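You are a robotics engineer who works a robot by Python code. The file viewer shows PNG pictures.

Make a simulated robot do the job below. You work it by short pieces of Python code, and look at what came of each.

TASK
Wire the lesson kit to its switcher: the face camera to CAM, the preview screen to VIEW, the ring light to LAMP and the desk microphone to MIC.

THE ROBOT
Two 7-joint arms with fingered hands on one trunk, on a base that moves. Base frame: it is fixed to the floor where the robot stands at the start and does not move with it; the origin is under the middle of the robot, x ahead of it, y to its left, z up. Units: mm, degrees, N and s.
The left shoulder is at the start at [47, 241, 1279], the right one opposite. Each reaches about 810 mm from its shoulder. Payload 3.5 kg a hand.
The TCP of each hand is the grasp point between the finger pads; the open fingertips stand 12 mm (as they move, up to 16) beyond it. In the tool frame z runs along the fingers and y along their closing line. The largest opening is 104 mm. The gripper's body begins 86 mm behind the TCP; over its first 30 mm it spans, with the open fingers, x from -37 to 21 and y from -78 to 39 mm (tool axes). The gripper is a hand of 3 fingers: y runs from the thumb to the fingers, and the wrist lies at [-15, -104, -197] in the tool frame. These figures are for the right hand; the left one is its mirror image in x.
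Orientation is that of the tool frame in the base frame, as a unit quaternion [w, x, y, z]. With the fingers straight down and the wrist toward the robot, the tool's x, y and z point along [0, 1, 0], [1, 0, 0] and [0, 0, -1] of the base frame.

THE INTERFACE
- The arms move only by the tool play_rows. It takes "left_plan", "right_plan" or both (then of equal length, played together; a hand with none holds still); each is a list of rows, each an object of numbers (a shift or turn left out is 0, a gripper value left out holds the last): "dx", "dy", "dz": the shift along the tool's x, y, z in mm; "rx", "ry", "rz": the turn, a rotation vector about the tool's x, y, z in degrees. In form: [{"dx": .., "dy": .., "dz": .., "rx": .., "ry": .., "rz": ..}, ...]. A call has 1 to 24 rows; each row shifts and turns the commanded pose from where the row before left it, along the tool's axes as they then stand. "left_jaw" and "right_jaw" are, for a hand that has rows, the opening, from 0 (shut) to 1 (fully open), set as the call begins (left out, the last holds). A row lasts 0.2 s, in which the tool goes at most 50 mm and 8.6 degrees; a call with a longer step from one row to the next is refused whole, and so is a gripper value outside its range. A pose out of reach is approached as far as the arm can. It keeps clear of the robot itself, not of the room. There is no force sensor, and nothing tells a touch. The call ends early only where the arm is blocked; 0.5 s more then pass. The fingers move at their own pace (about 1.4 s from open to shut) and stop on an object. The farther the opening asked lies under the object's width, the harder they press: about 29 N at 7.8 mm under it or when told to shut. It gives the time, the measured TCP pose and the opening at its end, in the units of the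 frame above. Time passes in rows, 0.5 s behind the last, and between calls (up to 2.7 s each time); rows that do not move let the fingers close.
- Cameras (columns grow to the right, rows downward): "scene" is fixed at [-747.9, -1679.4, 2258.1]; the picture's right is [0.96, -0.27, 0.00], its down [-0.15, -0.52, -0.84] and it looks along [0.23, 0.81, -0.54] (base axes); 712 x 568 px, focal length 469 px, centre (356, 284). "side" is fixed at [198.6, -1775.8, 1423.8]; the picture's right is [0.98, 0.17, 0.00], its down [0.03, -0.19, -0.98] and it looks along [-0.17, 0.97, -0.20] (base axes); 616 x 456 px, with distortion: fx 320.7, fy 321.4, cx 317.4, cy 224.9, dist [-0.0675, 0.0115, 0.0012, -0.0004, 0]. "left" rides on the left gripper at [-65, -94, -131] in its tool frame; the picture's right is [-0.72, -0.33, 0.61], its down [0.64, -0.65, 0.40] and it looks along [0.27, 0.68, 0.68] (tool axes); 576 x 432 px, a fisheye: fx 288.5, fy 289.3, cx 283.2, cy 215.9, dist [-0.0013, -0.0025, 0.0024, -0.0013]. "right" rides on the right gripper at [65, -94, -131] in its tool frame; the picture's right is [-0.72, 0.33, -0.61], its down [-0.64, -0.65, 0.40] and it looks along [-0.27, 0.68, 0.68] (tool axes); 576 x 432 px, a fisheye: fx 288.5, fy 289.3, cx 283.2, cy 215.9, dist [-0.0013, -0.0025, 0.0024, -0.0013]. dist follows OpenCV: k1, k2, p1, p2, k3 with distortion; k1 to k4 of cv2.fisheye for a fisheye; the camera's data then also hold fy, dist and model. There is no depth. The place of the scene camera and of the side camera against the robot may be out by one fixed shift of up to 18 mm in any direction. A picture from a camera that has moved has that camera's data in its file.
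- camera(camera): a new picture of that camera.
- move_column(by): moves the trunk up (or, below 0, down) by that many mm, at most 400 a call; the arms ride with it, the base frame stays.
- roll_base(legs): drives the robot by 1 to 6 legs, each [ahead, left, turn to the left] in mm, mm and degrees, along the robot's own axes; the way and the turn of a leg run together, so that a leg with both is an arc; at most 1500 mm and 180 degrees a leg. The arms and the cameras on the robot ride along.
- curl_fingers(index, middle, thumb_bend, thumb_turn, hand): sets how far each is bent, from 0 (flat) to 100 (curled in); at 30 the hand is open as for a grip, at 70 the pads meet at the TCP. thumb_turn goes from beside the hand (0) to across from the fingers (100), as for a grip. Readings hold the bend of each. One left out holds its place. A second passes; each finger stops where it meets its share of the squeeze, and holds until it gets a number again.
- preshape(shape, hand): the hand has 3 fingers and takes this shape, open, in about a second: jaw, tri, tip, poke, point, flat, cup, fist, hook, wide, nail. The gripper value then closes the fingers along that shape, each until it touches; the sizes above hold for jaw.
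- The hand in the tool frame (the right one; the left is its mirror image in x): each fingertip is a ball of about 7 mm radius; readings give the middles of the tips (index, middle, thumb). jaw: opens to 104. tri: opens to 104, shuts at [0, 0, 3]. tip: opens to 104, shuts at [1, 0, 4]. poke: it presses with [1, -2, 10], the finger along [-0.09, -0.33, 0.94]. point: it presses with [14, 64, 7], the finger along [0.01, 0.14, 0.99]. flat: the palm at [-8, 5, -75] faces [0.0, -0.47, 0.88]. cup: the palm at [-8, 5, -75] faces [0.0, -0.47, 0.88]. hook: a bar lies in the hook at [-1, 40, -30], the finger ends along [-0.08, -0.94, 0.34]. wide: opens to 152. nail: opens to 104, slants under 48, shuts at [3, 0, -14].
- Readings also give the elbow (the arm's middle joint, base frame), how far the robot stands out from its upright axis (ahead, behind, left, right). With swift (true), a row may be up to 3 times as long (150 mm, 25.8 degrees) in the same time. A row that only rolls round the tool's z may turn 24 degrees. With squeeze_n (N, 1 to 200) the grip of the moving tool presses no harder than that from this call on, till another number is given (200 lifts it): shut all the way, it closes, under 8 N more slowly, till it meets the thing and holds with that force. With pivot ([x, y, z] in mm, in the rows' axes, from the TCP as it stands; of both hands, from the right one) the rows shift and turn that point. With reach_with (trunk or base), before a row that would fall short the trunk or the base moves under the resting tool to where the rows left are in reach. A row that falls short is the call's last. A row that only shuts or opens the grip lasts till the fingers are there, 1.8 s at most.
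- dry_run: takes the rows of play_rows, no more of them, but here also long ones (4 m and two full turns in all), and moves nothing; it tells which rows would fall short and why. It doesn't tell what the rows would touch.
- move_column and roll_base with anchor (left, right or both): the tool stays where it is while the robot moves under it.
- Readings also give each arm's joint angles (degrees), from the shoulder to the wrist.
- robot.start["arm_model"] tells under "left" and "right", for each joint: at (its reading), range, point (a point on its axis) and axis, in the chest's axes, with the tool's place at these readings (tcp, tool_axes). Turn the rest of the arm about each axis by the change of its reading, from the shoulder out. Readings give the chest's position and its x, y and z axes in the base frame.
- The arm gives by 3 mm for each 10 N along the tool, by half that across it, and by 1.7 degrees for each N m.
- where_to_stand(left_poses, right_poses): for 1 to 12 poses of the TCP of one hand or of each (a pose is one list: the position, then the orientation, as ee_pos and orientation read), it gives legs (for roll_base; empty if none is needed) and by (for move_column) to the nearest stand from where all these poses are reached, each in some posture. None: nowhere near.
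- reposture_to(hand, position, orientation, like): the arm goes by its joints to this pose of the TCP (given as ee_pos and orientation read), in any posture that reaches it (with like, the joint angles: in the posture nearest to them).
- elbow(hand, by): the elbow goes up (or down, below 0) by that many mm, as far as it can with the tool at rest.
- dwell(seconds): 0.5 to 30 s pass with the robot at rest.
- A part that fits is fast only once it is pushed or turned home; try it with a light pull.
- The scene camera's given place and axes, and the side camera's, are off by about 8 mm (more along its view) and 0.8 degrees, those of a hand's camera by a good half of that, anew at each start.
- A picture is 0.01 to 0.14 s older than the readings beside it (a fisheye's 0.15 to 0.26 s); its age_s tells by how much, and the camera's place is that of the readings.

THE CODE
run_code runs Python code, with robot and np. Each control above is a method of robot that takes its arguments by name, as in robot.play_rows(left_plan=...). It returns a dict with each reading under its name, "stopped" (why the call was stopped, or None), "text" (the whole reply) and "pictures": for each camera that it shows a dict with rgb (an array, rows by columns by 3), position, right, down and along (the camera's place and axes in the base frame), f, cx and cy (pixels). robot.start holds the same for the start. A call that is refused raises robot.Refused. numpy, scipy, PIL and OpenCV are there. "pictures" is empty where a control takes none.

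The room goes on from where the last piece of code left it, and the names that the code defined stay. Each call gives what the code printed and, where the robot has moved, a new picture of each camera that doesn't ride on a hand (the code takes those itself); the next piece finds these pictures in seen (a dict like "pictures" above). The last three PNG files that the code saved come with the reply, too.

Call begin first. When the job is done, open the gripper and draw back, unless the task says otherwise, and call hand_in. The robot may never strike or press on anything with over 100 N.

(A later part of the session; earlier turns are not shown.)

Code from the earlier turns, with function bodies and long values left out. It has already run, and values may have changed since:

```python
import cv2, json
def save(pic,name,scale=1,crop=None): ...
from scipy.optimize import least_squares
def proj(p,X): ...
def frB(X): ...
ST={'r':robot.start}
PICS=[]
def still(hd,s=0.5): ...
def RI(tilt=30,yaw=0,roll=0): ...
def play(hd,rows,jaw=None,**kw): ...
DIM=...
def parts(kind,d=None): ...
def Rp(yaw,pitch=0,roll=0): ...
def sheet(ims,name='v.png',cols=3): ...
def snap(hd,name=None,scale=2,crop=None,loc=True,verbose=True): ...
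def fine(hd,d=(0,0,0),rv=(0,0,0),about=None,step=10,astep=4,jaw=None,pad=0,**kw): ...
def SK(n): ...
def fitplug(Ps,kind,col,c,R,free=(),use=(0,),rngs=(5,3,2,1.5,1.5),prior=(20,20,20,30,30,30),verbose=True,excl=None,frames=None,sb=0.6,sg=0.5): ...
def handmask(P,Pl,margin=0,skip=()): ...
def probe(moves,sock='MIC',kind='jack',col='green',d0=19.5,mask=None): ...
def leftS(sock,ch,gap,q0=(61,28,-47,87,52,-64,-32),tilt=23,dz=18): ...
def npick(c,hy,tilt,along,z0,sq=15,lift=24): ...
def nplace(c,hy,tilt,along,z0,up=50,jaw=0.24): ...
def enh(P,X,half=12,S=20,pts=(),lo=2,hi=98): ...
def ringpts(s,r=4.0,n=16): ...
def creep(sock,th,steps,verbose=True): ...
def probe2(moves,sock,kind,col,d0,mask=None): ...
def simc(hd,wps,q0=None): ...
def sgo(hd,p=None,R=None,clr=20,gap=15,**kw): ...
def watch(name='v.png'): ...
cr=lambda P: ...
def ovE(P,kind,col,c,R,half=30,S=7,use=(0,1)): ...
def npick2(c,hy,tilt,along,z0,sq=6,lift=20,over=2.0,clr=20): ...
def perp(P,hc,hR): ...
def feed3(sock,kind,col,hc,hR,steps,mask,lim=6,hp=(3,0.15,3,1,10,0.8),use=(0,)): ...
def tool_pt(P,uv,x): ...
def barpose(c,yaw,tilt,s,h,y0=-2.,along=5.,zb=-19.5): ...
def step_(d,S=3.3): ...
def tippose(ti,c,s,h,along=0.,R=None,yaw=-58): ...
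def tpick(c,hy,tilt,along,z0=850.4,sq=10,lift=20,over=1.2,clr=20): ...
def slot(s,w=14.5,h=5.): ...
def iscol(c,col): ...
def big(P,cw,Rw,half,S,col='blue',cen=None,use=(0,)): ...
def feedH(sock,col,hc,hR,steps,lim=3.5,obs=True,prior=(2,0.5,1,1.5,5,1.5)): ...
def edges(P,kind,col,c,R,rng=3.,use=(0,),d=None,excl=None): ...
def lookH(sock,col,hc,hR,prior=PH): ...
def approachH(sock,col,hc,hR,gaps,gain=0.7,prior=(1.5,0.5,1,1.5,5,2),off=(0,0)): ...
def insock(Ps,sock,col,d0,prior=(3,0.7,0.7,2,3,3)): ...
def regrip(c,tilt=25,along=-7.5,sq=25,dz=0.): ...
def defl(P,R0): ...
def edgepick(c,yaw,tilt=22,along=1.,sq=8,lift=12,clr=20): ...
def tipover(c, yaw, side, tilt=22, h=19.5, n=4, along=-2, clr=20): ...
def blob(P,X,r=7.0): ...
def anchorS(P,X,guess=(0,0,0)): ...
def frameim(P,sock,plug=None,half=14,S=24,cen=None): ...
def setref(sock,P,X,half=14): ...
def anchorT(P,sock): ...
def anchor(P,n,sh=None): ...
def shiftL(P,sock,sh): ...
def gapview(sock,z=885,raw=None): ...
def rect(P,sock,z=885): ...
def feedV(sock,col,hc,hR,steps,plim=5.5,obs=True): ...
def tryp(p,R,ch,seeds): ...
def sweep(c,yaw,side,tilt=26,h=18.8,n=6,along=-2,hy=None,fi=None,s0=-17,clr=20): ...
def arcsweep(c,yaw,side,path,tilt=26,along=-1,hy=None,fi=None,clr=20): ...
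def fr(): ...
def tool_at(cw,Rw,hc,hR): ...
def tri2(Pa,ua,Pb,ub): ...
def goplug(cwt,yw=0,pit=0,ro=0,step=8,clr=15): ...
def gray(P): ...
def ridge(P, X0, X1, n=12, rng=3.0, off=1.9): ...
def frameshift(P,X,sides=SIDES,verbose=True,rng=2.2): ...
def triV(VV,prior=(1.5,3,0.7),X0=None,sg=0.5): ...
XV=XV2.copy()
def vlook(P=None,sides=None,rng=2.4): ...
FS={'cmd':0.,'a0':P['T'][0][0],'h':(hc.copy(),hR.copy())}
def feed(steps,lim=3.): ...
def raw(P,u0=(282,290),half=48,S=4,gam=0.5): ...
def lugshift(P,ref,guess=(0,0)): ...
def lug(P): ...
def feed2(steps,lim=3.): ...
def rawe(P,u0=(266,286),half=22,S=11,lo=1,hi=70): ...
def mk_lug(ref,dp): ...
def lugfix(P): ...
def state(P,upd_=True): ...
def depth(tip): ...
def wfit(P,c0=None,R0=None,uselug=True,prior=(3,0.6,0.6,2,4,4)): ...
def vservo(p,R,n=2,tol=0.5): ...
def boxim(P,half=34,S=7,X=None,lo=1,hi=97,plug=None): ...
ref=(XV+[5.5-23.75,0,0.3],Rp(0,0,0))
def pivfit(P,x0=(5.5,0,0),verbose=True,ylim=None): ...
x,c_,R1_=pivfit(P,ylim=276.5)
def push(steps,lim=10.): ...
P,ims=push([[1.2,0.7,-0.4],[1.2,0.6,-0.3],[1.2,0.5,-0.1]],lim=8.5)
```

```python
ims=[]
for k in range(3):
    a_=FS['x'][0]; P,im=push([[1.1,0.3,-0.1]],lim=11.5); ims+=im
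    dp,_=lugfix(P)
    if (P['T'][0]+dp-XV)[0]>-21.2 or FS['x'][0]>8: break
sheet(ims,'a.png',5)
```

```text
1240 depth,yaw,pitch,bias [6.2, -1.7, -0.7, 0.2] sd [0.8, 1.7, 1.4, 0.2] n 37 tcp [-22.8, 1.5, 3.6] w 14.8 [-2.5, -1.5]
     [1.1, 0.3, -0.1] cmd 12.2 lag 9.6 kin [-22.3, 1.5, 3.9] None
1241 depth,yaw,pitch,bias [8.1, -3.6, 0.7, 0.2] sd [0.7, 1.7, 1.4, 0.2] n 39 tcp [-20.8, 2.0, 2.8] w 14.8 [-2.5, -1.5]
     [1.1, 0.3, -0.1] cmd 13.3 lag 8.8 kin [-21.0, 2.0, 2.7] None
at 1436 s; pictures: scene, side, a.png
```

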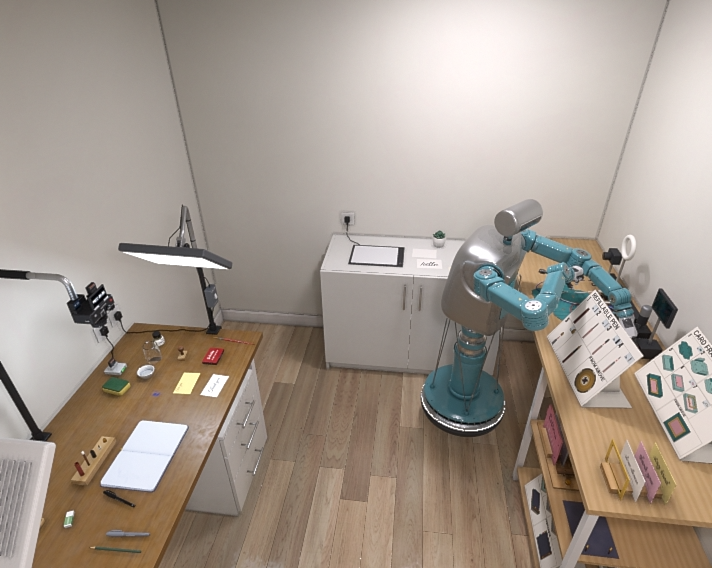

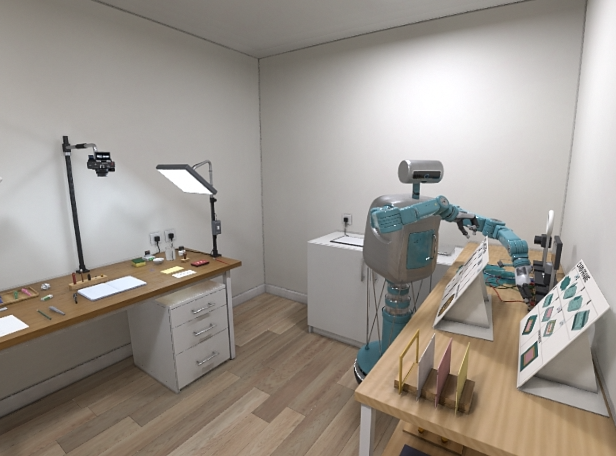

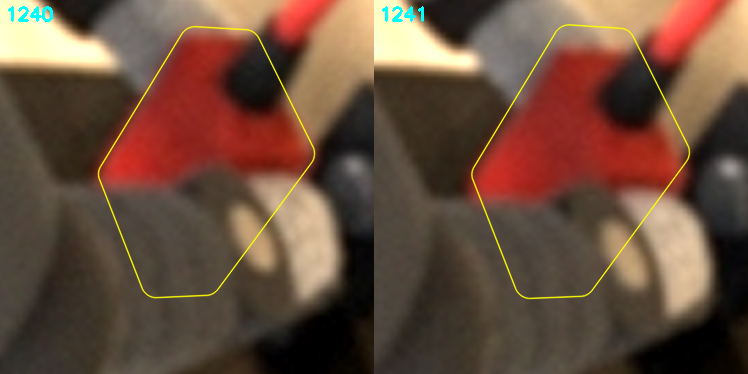

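```python
P,ims=push([[0.6,-1.0,0.3],[1.0,-0.2,0.1]],lim=11.5); sheet(ims,'a.png',5)
```

```text
1242 depth,yaw,pitch,bias [10.5, -0.5, 4.3, -0.2] sd [0.6, 1.8, 1.6, 0.2] n 41 tcp [-18.8, 1.5, 1.8] w 14.8 [-2.5, -1.5]
     [0.6, -1.0, 0.3] cmd 13.9 lag 7.4 kin [-18.9, 1.8, 1.5] None
1243 depth,yaw,pitch,bias [11.4, 2.4, 4.7, 0.0] sd [0.6, 2.1, 1.7, 0.2] n 40 tcp [-19.1, 1.0, 2.5] w 14.8 [0.1, -1.3]
     [1.0, -0.2, 0.1] cmd 14.9 lag 8.6 kin [-18.5, 1.2, 2.9] None
at 1438 s; pictures: scene, side, a.png
```

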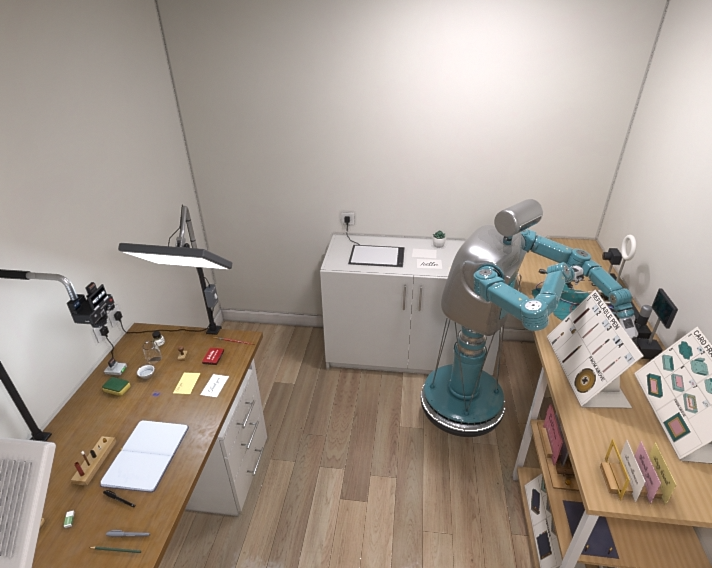

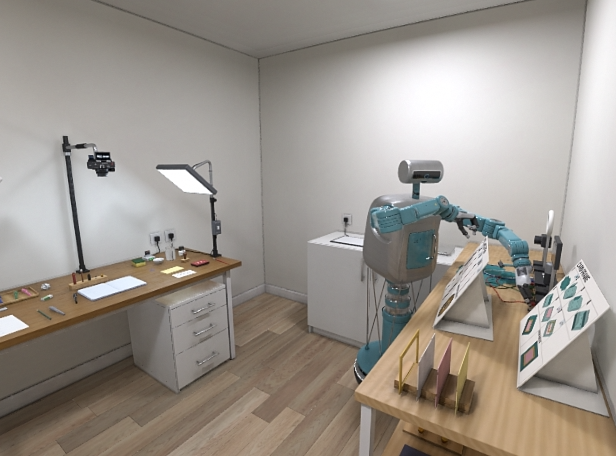

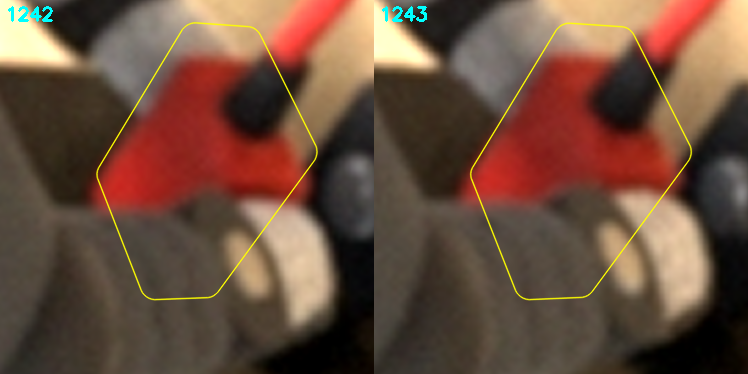

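```python
ims=[]
for s in ([-4.3,-1.8,0.5],[-4.3,-1.7,0.3],[-3.5,-0.8,0]):
    P,im=push([s],lim=20); ims+=im
sheet(ims,'a.png',5)
```

```text
1244 depth,yaw,pitch,bias [10.6, 0.2, 2.7, -0.0] sd [0.6, 1.8, 1.4, 0.2] n 37 tcp [-19.6, 0.4, 2.2] w 14.7 [0.1, -1.3]
     [-4.3, -1.8, 0.5] cmd 10.6 lag 4.8 kin [-19.6, 0.5, 2.2] None
1245 depth,yaw,pitch,bias [10.0, -2.6, 0.4, 0.2] sd [0.7, 1.8, 1.5, 0.2] n 34 tcp [-20.5, 0.6, 2.1] w 14.6 [0.1, 0.0]
     [-4.3, -1.7, 0.3] cmd 6.3 lag 1.4 kin [-20.3, 0.6, 2.2] None
1246 depth,yaw,pitch,bias [10.1, -3.2, -0.4, 0.2] sd [0.8, 1.9, 1.5, 0.2] n 32 tcp [-21.9, 1.3, 2.6] w 14.3 [0.1, 0.8]
     [-3.5, -0.8, 0] cmd 2.8 lag -0.7 kin [-21.8, 0.9, 2.9] None
at 1442 s; pictures: scene, side, a.png
```

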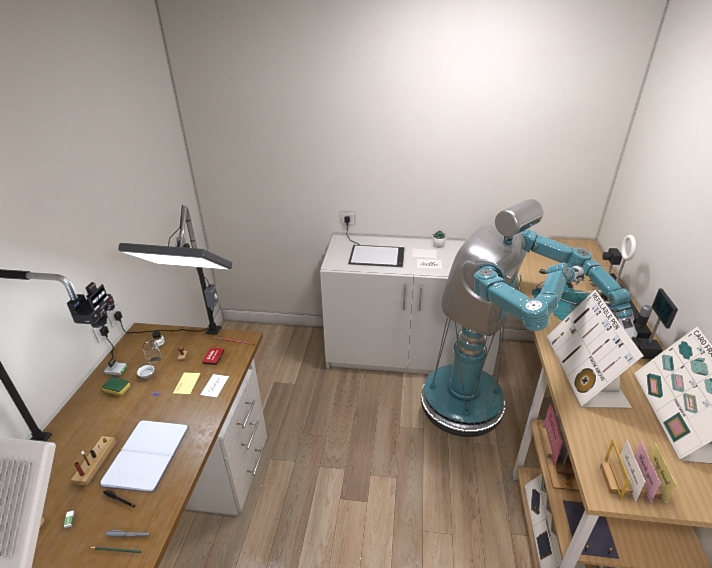

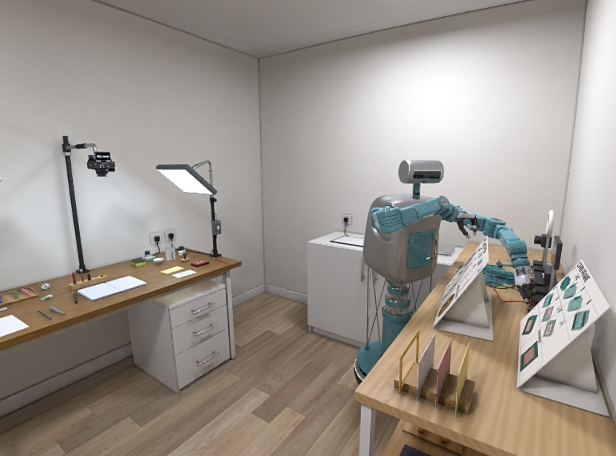

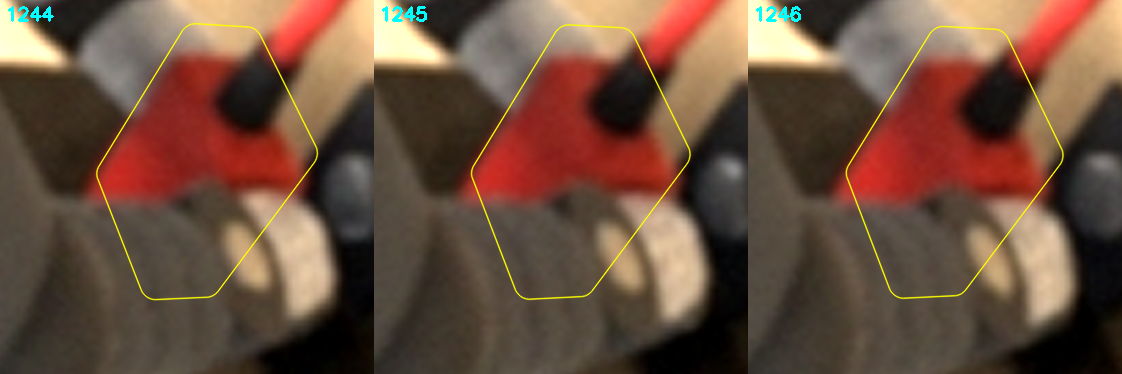

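```python
ims=[]
for s in ([-2.2,-0.9,0],[9.5,3.2,0],[-4.5,-1.7,0]):
    P,im=push([s],lim=20); ims+=im
play('left',[{}],jaw=0.27); still('left'); fr(); P=snap('left',verbose=False); x,c_,R1_=pivfit(P,x0=(10,0,0)); ims.append(boxim(P,plug=(c_,R1_),S=5.5))
fine('left',[-6,0,0],step=3); fine('left',[-8,0,34],step=7,pad=1); P=snap('left',verbose=False); x,c_,R1_=pivfit(P,x0=(10,0,0)); ims.append(boxim(P,plug=(c_,R1_),S=5.5))
sheet(ims,'a.png',5); save(P,'b.png',2)
```

```text
1247 depth,yaw,pitch,bias [10.1, -2.4, -0.3, -0.1] sd [0.7, 1.7, 1.4, 0.2] n 33 tcp [-21.8, 0.8, 2.5] w 14.1 [0.1, 0.8]
     [-2.2, -0.9, 0] cmd 0.6 lag -3.0 kin [-21.7, 0.6, 2.6] None
1248 depth,yaw,pitch,bias [10.9, 0.4, -0.2, 0.1] sd [0.6, 1.8, 1.3, 0.2] n 36 tcp [-19.9, 0.7, 3.9] w 14.5 [-1.3, -0.4]
     [9.5, 3.2, 0] cmd 10.1 lag 4.6 kin [-19.7, 0.9, 4.0] None
1249 depth,yaw,pitch,bias [10.9, -0.6, -0.6, 0.1] sd [0.6, 1.7, 1.3, 0.2] n 35 tcp [-20.6, 0.9, 3.8] w 14.5 [-1.3, -0.4]
     [-4.5, -1.7, 0] cmd 5.6 lag 0.8 kin [-20.5, 0.7, 4.0] None
[[-0.3, 21.2, 3.9], [9.0, -3.8, -47.1], [-0.2, -22.4, 3.1]] [58.0, 93.0, 59.0, 100.0] tip 28.7
1250 depth,yaw,pitch,bias [8.9, -5.4, -4.0, 0.6] sd [0.4, 0.9, 0.7, 0.1] n 46 tcp [-21.1, 1.1, 3.9] w 28.7 [-0.3, -0.2]
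1251 depth,yaw,pitch,bias [11.9, 0.3, 4.2, 0.6] sd [0.6, 1.2, 1.7, 0.1] n 51 tcp [-35.1, 0.9, 36.2] w 28.7 [-0.3, -0.2]
at 1452 s; pictures: scene, side, a.png, b.png
```

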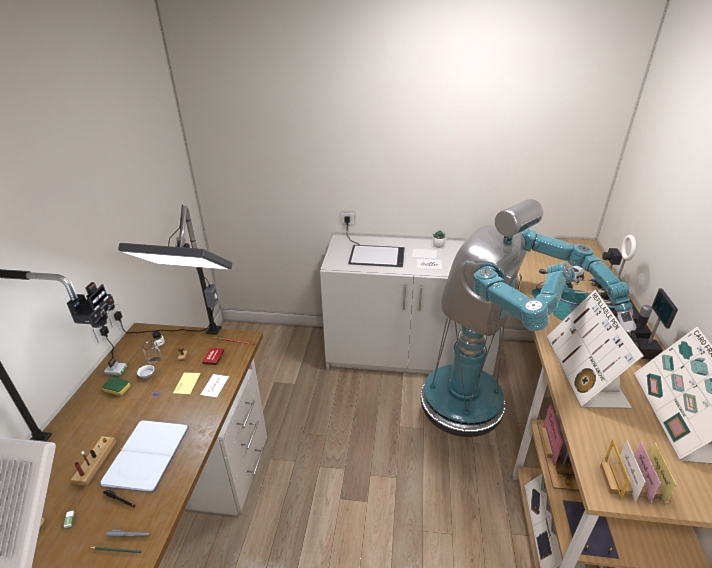

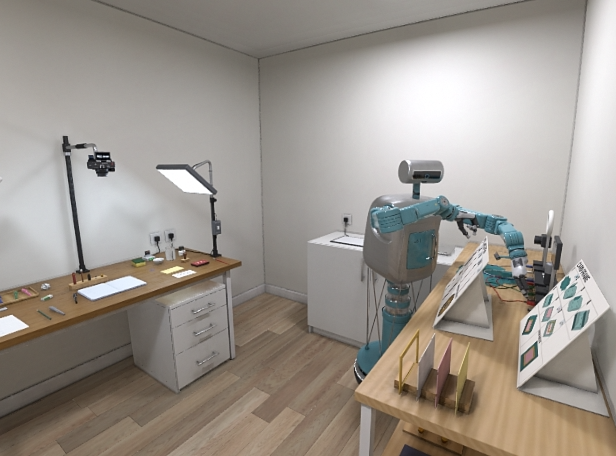

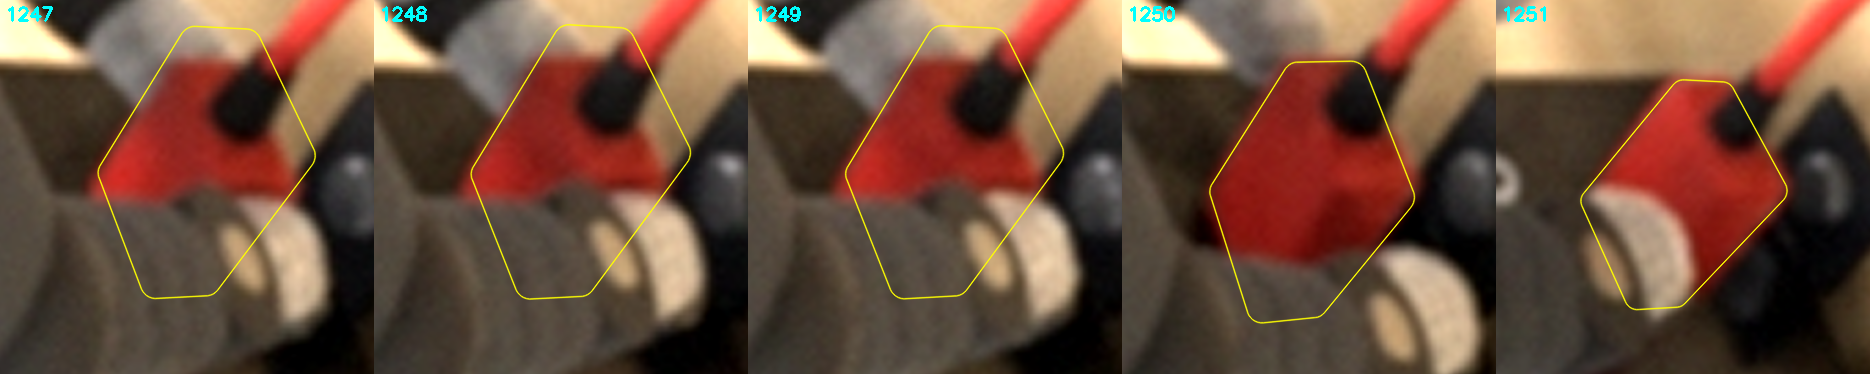

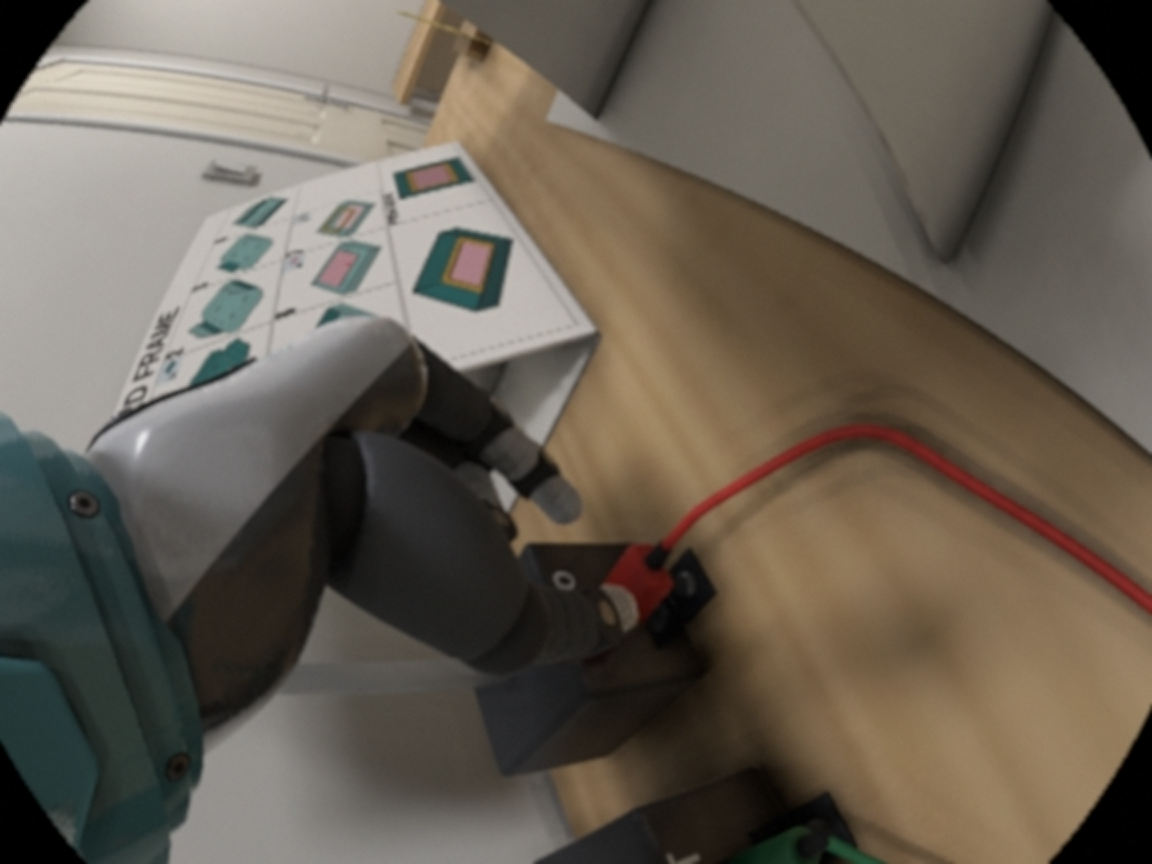

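```python
ims=[]
for pt,yw in (((944,-112,935),-26),((935,-70,950),-30)):
    print(simc('left',[(np.array(pt,float),RI(24,yw))])); sgo('left',np.array(pt,float),RI(24,yw),step=10,astep=3,clr=20); still('left'); P=snap('left',verbose=False)
    ims.append(rawe(P,u0=proj(P,frB(XV+[-10,0,0])),half=40,S=8,lo=0.5,hi=85))
sheet(ims,'a.png',2); save(P,'b.png',2)
```

```text
(0.005885921945917326, (34, 'mic', 3), np.float64(90.66399710764628), array([ 89.3,  13.3, -75.8,  55.6,  94. , -54.5, -64.9]))
(0.0009561066141050765, (39, 'mic', 3), np.float64(136.5641770343022), array([ 89.9,  22.6, -76.7,  67.5,  97.7, -56.4, -65.7]))
at 1456 s; pictures: scene, side, a.png, b.png
```

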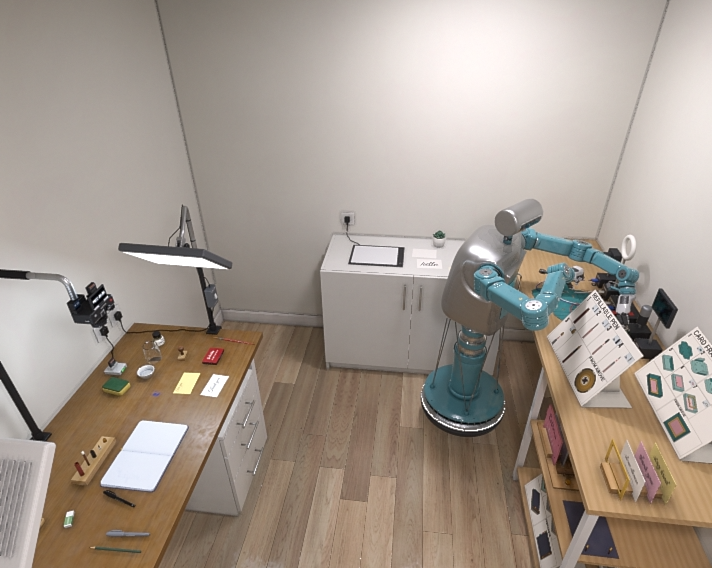

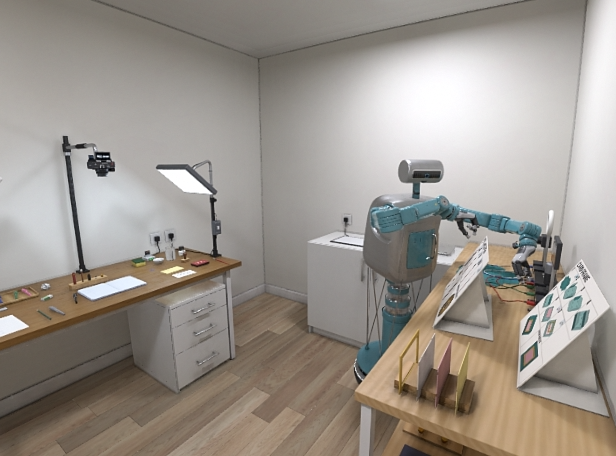

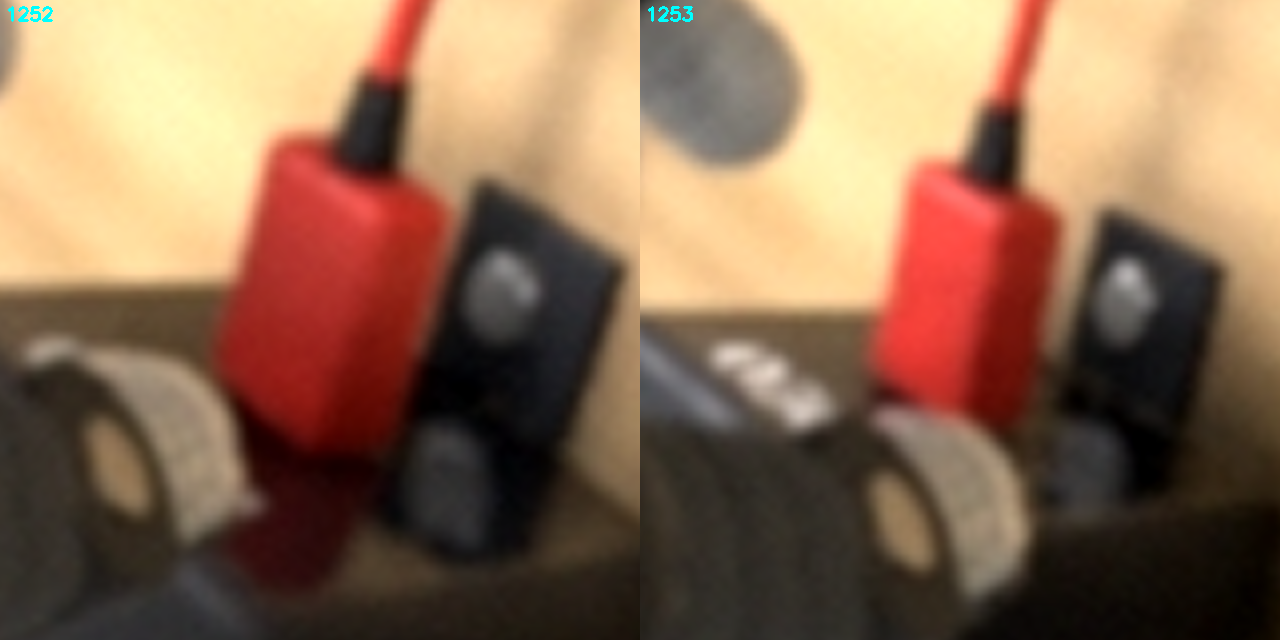

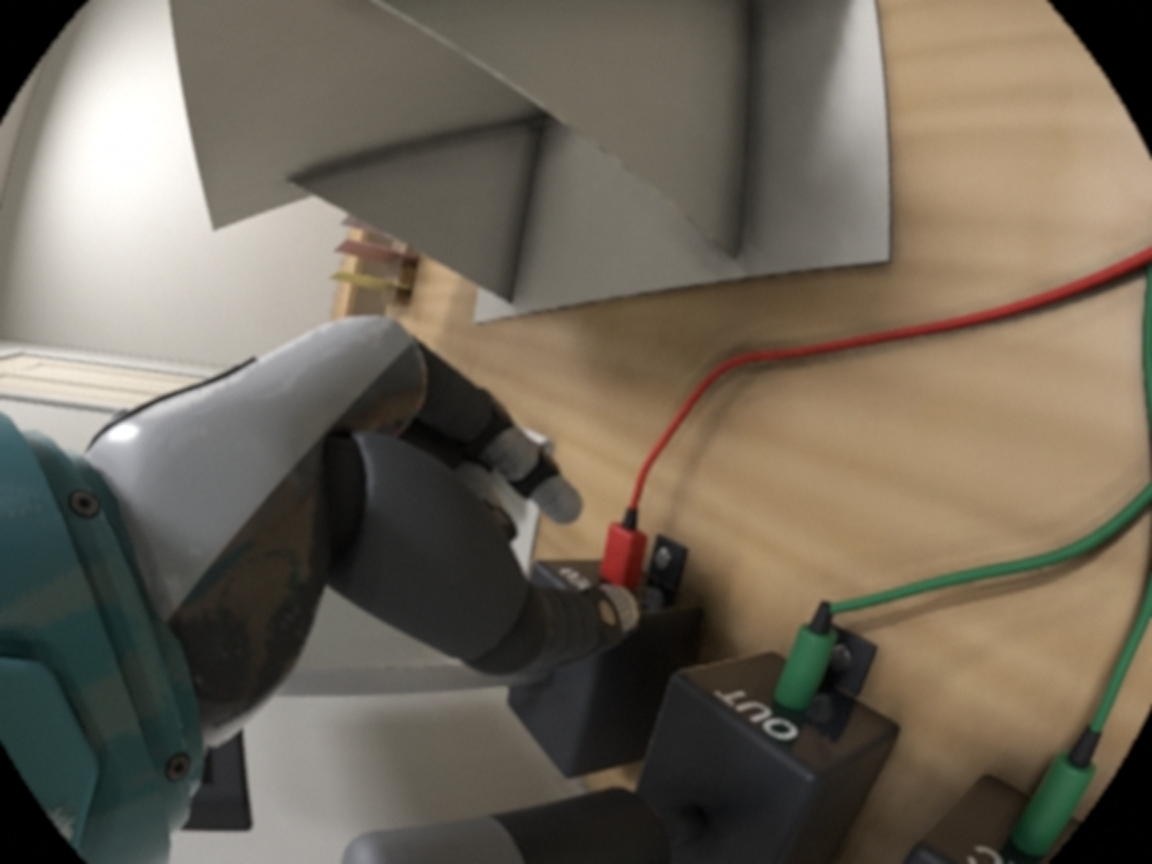

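```python
SURV=[]
for pt,yw in (((925,30,955),-32),((925,120,955),-35),((925,215,955),-30),((900,320,960),-15)):
    r_=simc('left',[(np.array(pt,float),RI(24,yw))]); print(pt,r_)
    if r_[0]>2 or r_[1][0]<25 or r_[2]<25: break
    sgo('left',np.array(pt,float),RI(24,yw),step=18,astep=3,clr=25); still('left'); P=snap('left',verbose=False); SURV.append(P)
sheet([cv2.resize(np.asarray(Q['rgb']),None,fx=1.6,fy=1.6,interpolation=cv2.INTER_CUBIC) for Q in SURV],'a.png',2)
```

```text
(925, 30, 955) (0.0008807228980462561, (44, 'mic', 9), np.float64(153.33566116578098), array([ 86.8,  41.3, -73.8,  86.6, 100.6, -58.7, -67.2]))
(925, 120, 955) (0.0005892469308151127, (30, 'ring', 2), np.float64(177.19431126178438), array([ 84.2,  55.6, -71. ,  93.5, 108.9, -62.4, -78.2]))
(925, 215, 955) (0.0005104572352404702, (33, 'ring', 2), np.float64(218.83038237471328), array([ 80.7,  71.2, -69.5,  99.4, 114.7, -61.6, -83.8]))
(900, 320, 960) (0.0005192169155022533, (53, 'camhead', 3), np.float64(272.2870486950317), array([ 75.8,  92.9, -69.2, 110.9, 118.9, -52.7, -81.4]))
at 1465 s; pictures: scene, side, a.png
```

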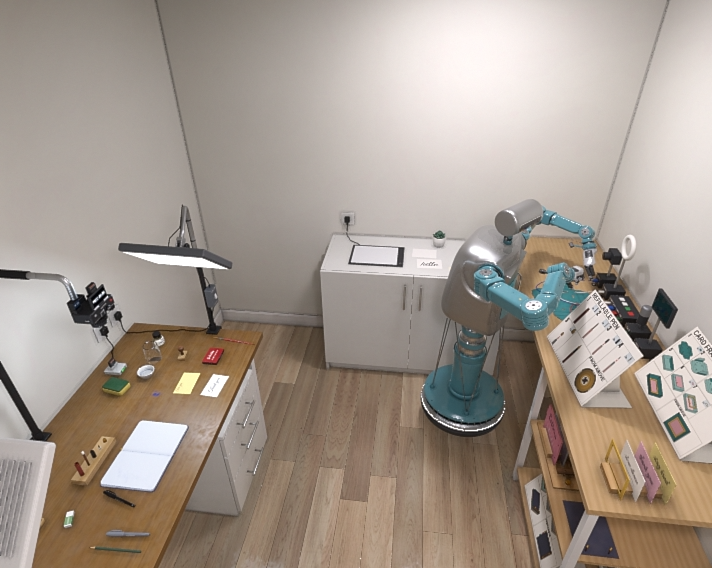

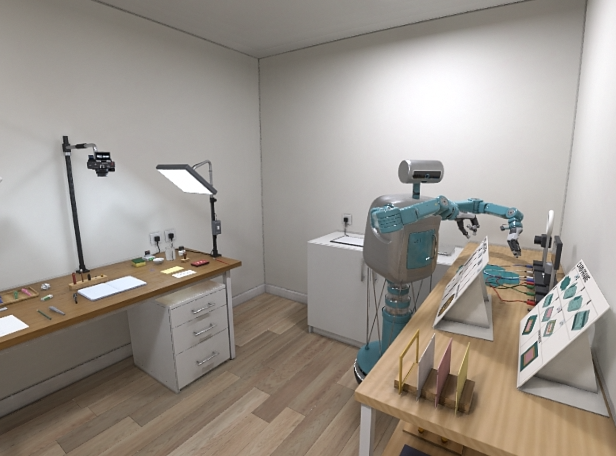

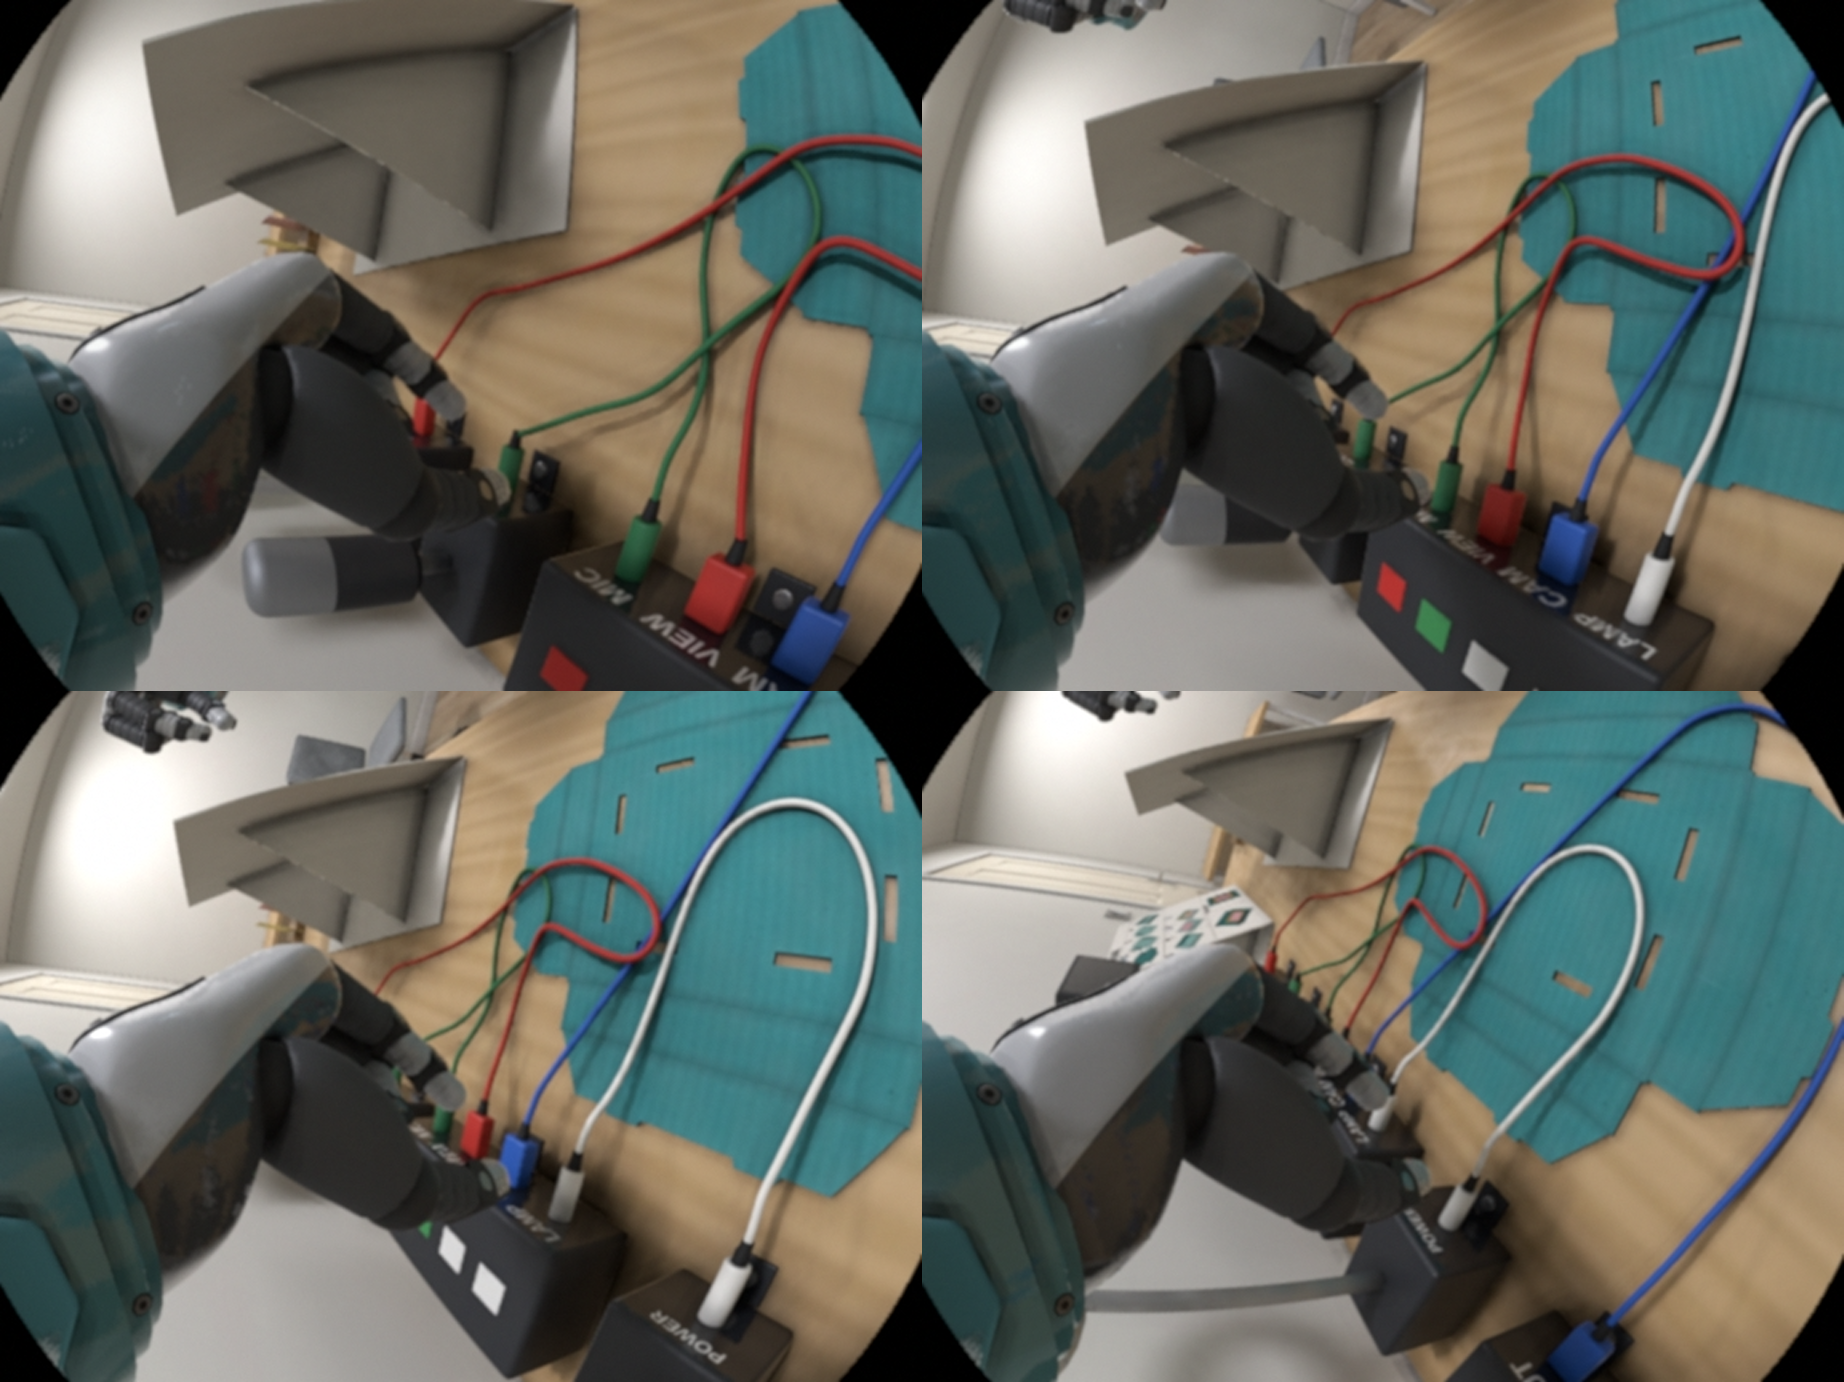

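```python
pt,yw=(885,385,955),-12; r_=simc('left',[(np.array(pt,float),RI(24,yw))]); print(r_)
if r_[0]<2 and r_[1][0]>25: sgo('left',np.array(pt,float),RI(24,yw),step=15,astep=3,clr=25); still('left'); P=snap('left',verbose=False); SURV.append(P)
Q1252=PICS[1252]; Q1253=PICS[1253]
chk=[('VIDEO','hdmi','red',Q1252),('MOUT','jack','green',Q1253),('MIC','jack','green',SURV[0]),('VIEW','hdmi','red',SURV[0]),('CAM','hdmi','blue',SURV[1]),('LAMP','dc','white',SURV[1]),('POWER','dc','white',SURV[2]),('OUT','hdmi','blue',SURV[-1])]
ims=[]
for s,k,col,Q in chk:
    Q['ex']=None; L=DIM[k]['L']
    try:
        c_,R_,_=fitplug([Q],k,col,SK(s)+[-L/2,0,0],np.eye(3),prior=(4,0.4,0.4,0.5,1,1),rngs=(3,2,1.5),verbose=False); print(s,'gap to face',round(float(SK(s)[0]-c_[0]-L/2),1),(c_-SK(s)).round(1).tolist(),list(Q['obs']))
    except Exception as ex_: print(s,ex_)
    im=rawe(Q,u0=proj(Q,frB(SK(s)+[-8,0,0])),half=38,S=6,lo=0.5,hi=88); cv2.putText(im,s,(70,20),0,0.7,(255,255,0),2); ims.append(im)
sheet(ims,'a.png',4)
```

```text
(0.0028673279960473377, (73, 'camhead', 9), np.float64(347.83125544962746), array([ 73.9, 103.2, -72.4, 110.1, 128.2, -51.9, -93.3]))
VIDEO gap to face -0.9 [-12.8, 0.4, -0.4] ['wMOUT']
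MOUT gap to face -0.3 [-14.0, 0.3, -0.2] ['wMOUT']
MIC gap to face -1.1 [-13.2, 0.0, -0.0] ['wVIEW', 'wMIC']
VIEW gap to face 0.1 [-13.8, 0.2, -0.1] ['wVIEW', 'wMIC']
CAM gap to face -0.0 [-13.7, 0.2, -0.1] ['wLAMP', 'wCAM', 'wVIEW', 'btn2', 'btn3']
LAMP gap to face -0.4 [-13.7, -0.2, 0.1] ['wLAMP', 'wCAM', 'wVIEW', 'btn2', 'btn3']
POWER gap to face -0.4 [-13.7, 0.2, -0.1] ['wPOWER', 'wLAMP', 'btn0', 'btn1']
OUT gap to face 1.3 [-15.0, -0.1, 0.0] ['wOUT', 'slot5', 'slot7']
at 1467 s; pictures: scene, side, a.png
```

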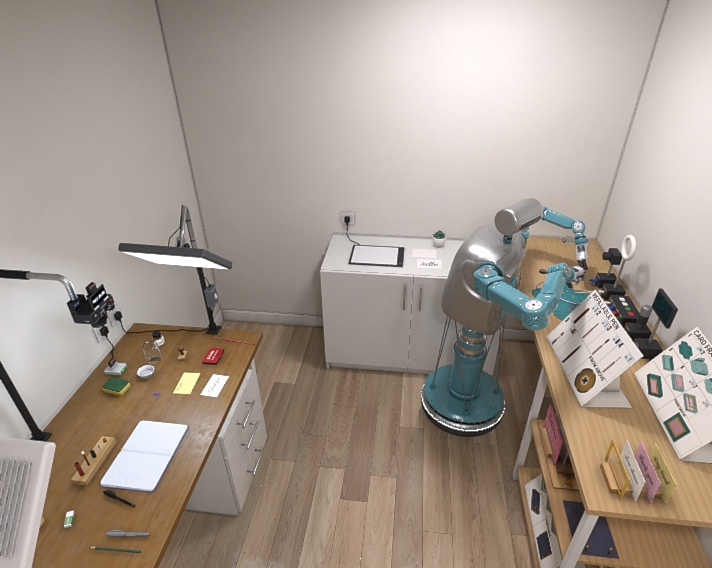

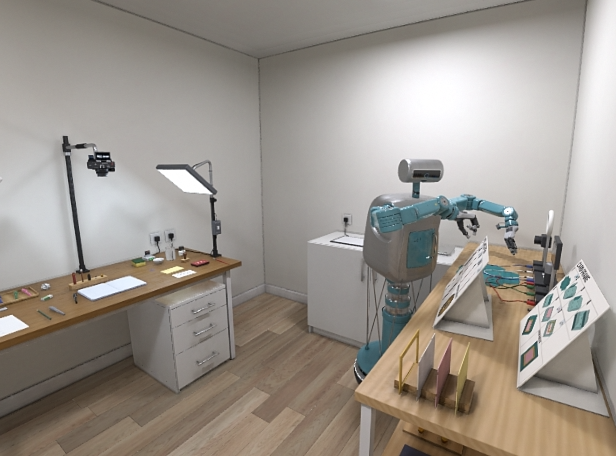

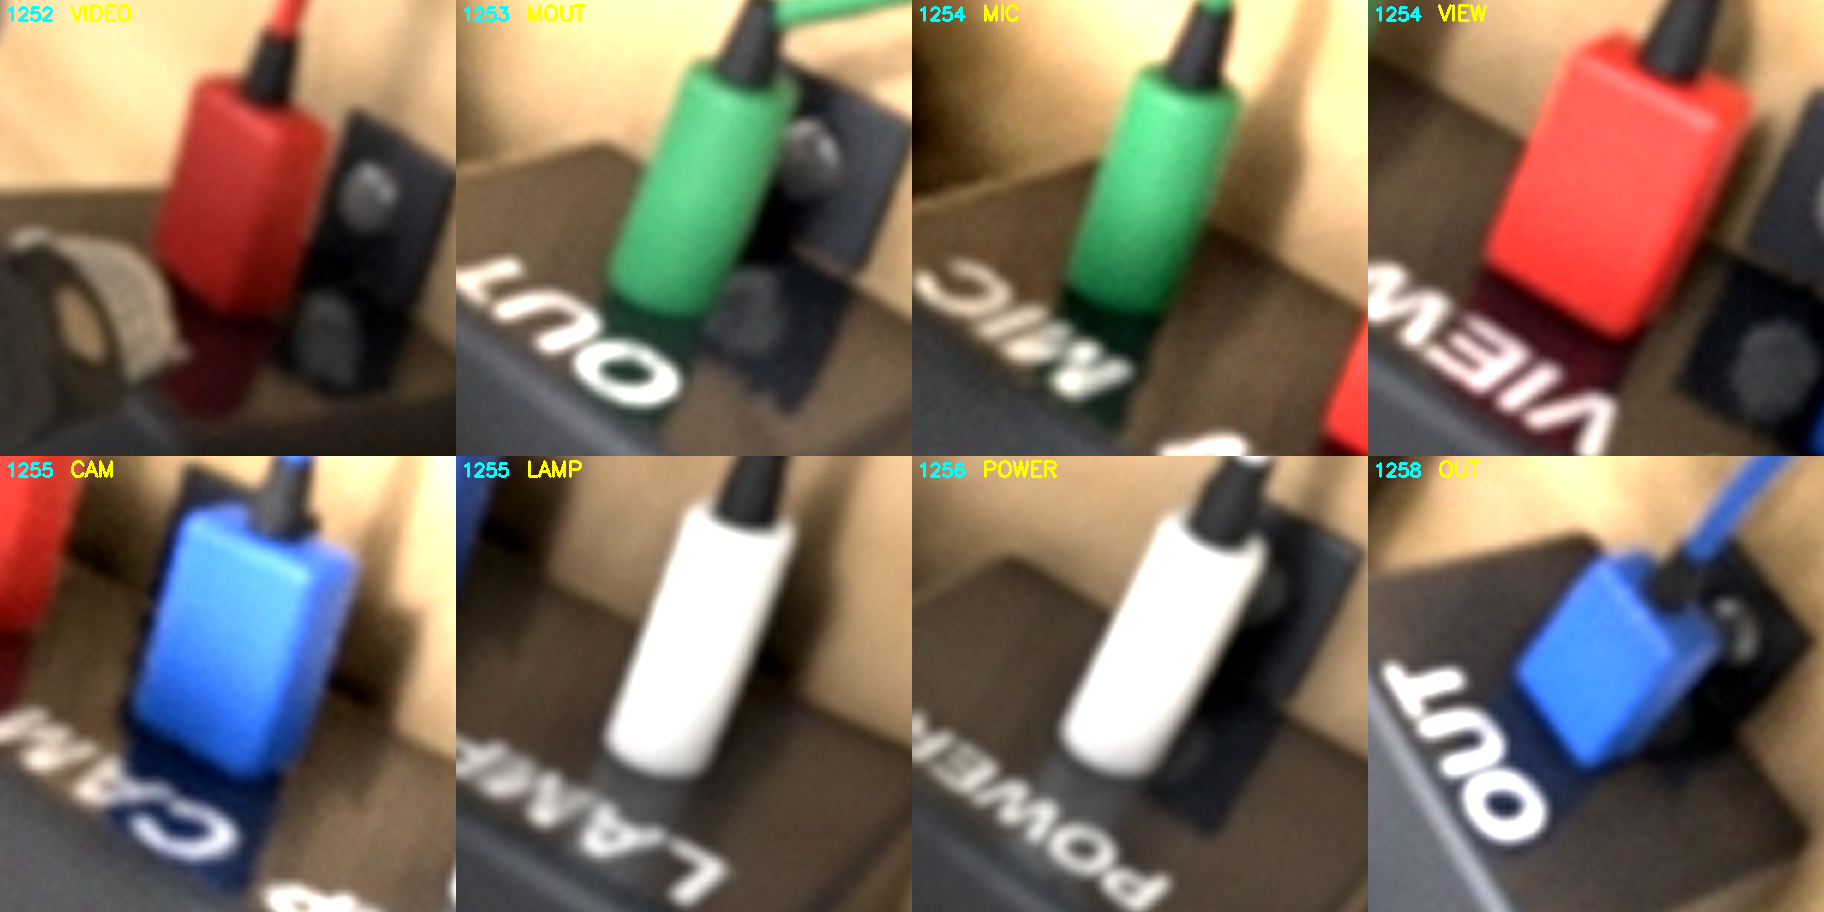

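```python
ims=[]
for pt,yw in (((915,395,935),-35),((920,405,930),-48)):
    r_=simc('left',[(np.array(pt,float),RI(24,yw))]); print(r_)
    if r_[0]>2 or r_[1][0]<25: break
    sgo('left',np.array(pt,float),RI(24,yw),step=10,astep=3,clr=25); still('left'); Q=snap('left',verbose=False); Q['ex']=None
    c_,R_,_=fitplug([Q],'hdmi','blue',SK('OUT')+[-13.75,0,0],np.eye(3),prior=(4,0.4,0.4,0.5,1,1),rngs=(3,2,1.5),verbose=False); print('gap',round(float(SK('OUT')[0]-c_[0]-13.75),1),(c_-SK('OUT')).round(1),SK('OUT'),list(Q['obs']))
    ims.append(rawe(Q,u0=proj(Q,frB(SK('OUT')+[-8,0,0])),half=38,S=8,lo=0.5,hi=88))
sheet(ims,'a.png',2)
```

```text
(0.0041590175376768875, (23, 'camhead', 3), np.float64(383.8292505601601), array([  79.8,   88.9,  -77.3,   86.8,  133.2,  -74.4, -119.9]))
Traceback (most recent call last):
  File "code389", line 8, in <module>
    sheet(ims,'a.png',2)
    ~~~~~^^^^^^^^^^^^^^^
  File "code32", line 108, in sheet
    H=max(i.shape[0] for i in ims); W=max(i.shape[1] for i in ims); rows=(len(ims)+cols-1)//cols; S=np.zeros((rows*H,min(cols,len(ims))*W,3),np.uint8)
ValueError: max() iterable argument is empty
at 1467 s; pictures: none, as the robot has not moved
```

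```python
for pt,yw in (((900,400,935),-35),((895,410,935),-45),((905,430,930),-45),((890,420,930),-55),((900,440,925),-55)):
    r_=simc('left',[(np.array(pt,float),RI(24,yw))]); R_=RI(24,yw); cam=np.array(pt)+R_@[-65,-94,-131]; Xt=R_.T@(SK('OUT')+[-5,0,0]-pt); T=P['T']
    print(pt,yw,round(r_[0],1),r_[1],r_[3].round(),'cam',cam.round(),(proj(P,frB(T[0]+T[1]@Xt))*2).round())
```

```text
(900, 400, 935) -35 0.0 (38, 'camhead', 3) [  80.   92.  -78.   90.  134.  -73. -120.] cam [ 862.  542. 1028.] [696. 740.]
(895, 410, 935) -45 0.0 (33, 'camhead', 3) [  80.   89.  -78.   85.  134.  -83. -129.] cam [ 882.  556. 1028.] [700. 749.]
(905, 430, 930) -45 0.0 (35, 'camhead', 3) [  80.   88.  -78.   79.  134.  -86. -133.] cam [ 892.  576. 1023.] [658. 713.]
(890, 420, 930) -55 0.0 (27, 'camhead', 3) [  80.   86.  -78.   79.  133.  -91. -138.] cam [ 902.  566. 1023.] [697. 766.]
(900, 440, 925) -55 0.0 (33, 'camhead', 3) [  80.   85.  -78.   73.  132.  -94. -142.] cam [ 912.  586. 1018.] [651. 735.]
at 1467 s; pictures: none, as the robot has not moved
```

```python
ims=[]
for pt,yw in (((880,420,940),-30),((900,425,932),-45)):
    sgo('left',np.array(pt,float),RI(24,yw),step=10,astep=3,clr=28); still('left'); Q=snap('left',verbose=False); Q['ex']=None
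    c_,R_,_=fitplug([Q],'hdmi','blue',SK('OUT')+[-13.75,0,0],np.eye(3),prior=(4,0.4,0.4,0.5,1,1),rngs=(3,2,1.5),verbose=False); print('gap',round(float(SK('OUT')[0]-c_[0]-13.75),1),(c_-SK('OUT')).round(1),SK('OUT'),list(Q['obs']))
    ims.append(rawe(Q,u0=proj(Q,frB(SK('OUT')+[-8,0,0])),half=38,S=8,lo=0.5,hi=88))
sheet(ims,'a.png',2); save(Q,'b.png',2)
```

```text
gap 0.2 [-13.9   0.1  -0.1] [977.  418.2 879.8] ['wOUT', 'slot4', 'slot6', 'slot7']
gap 0.1 [-13.8   0.2  -0.2] [977.  418.2 879.8] ['wOUT', 'slot4', 'slot6', 'slot7', 'btn0', 'btn1']
at 1471 s; pictures: scene, side, a.png, b.png
```

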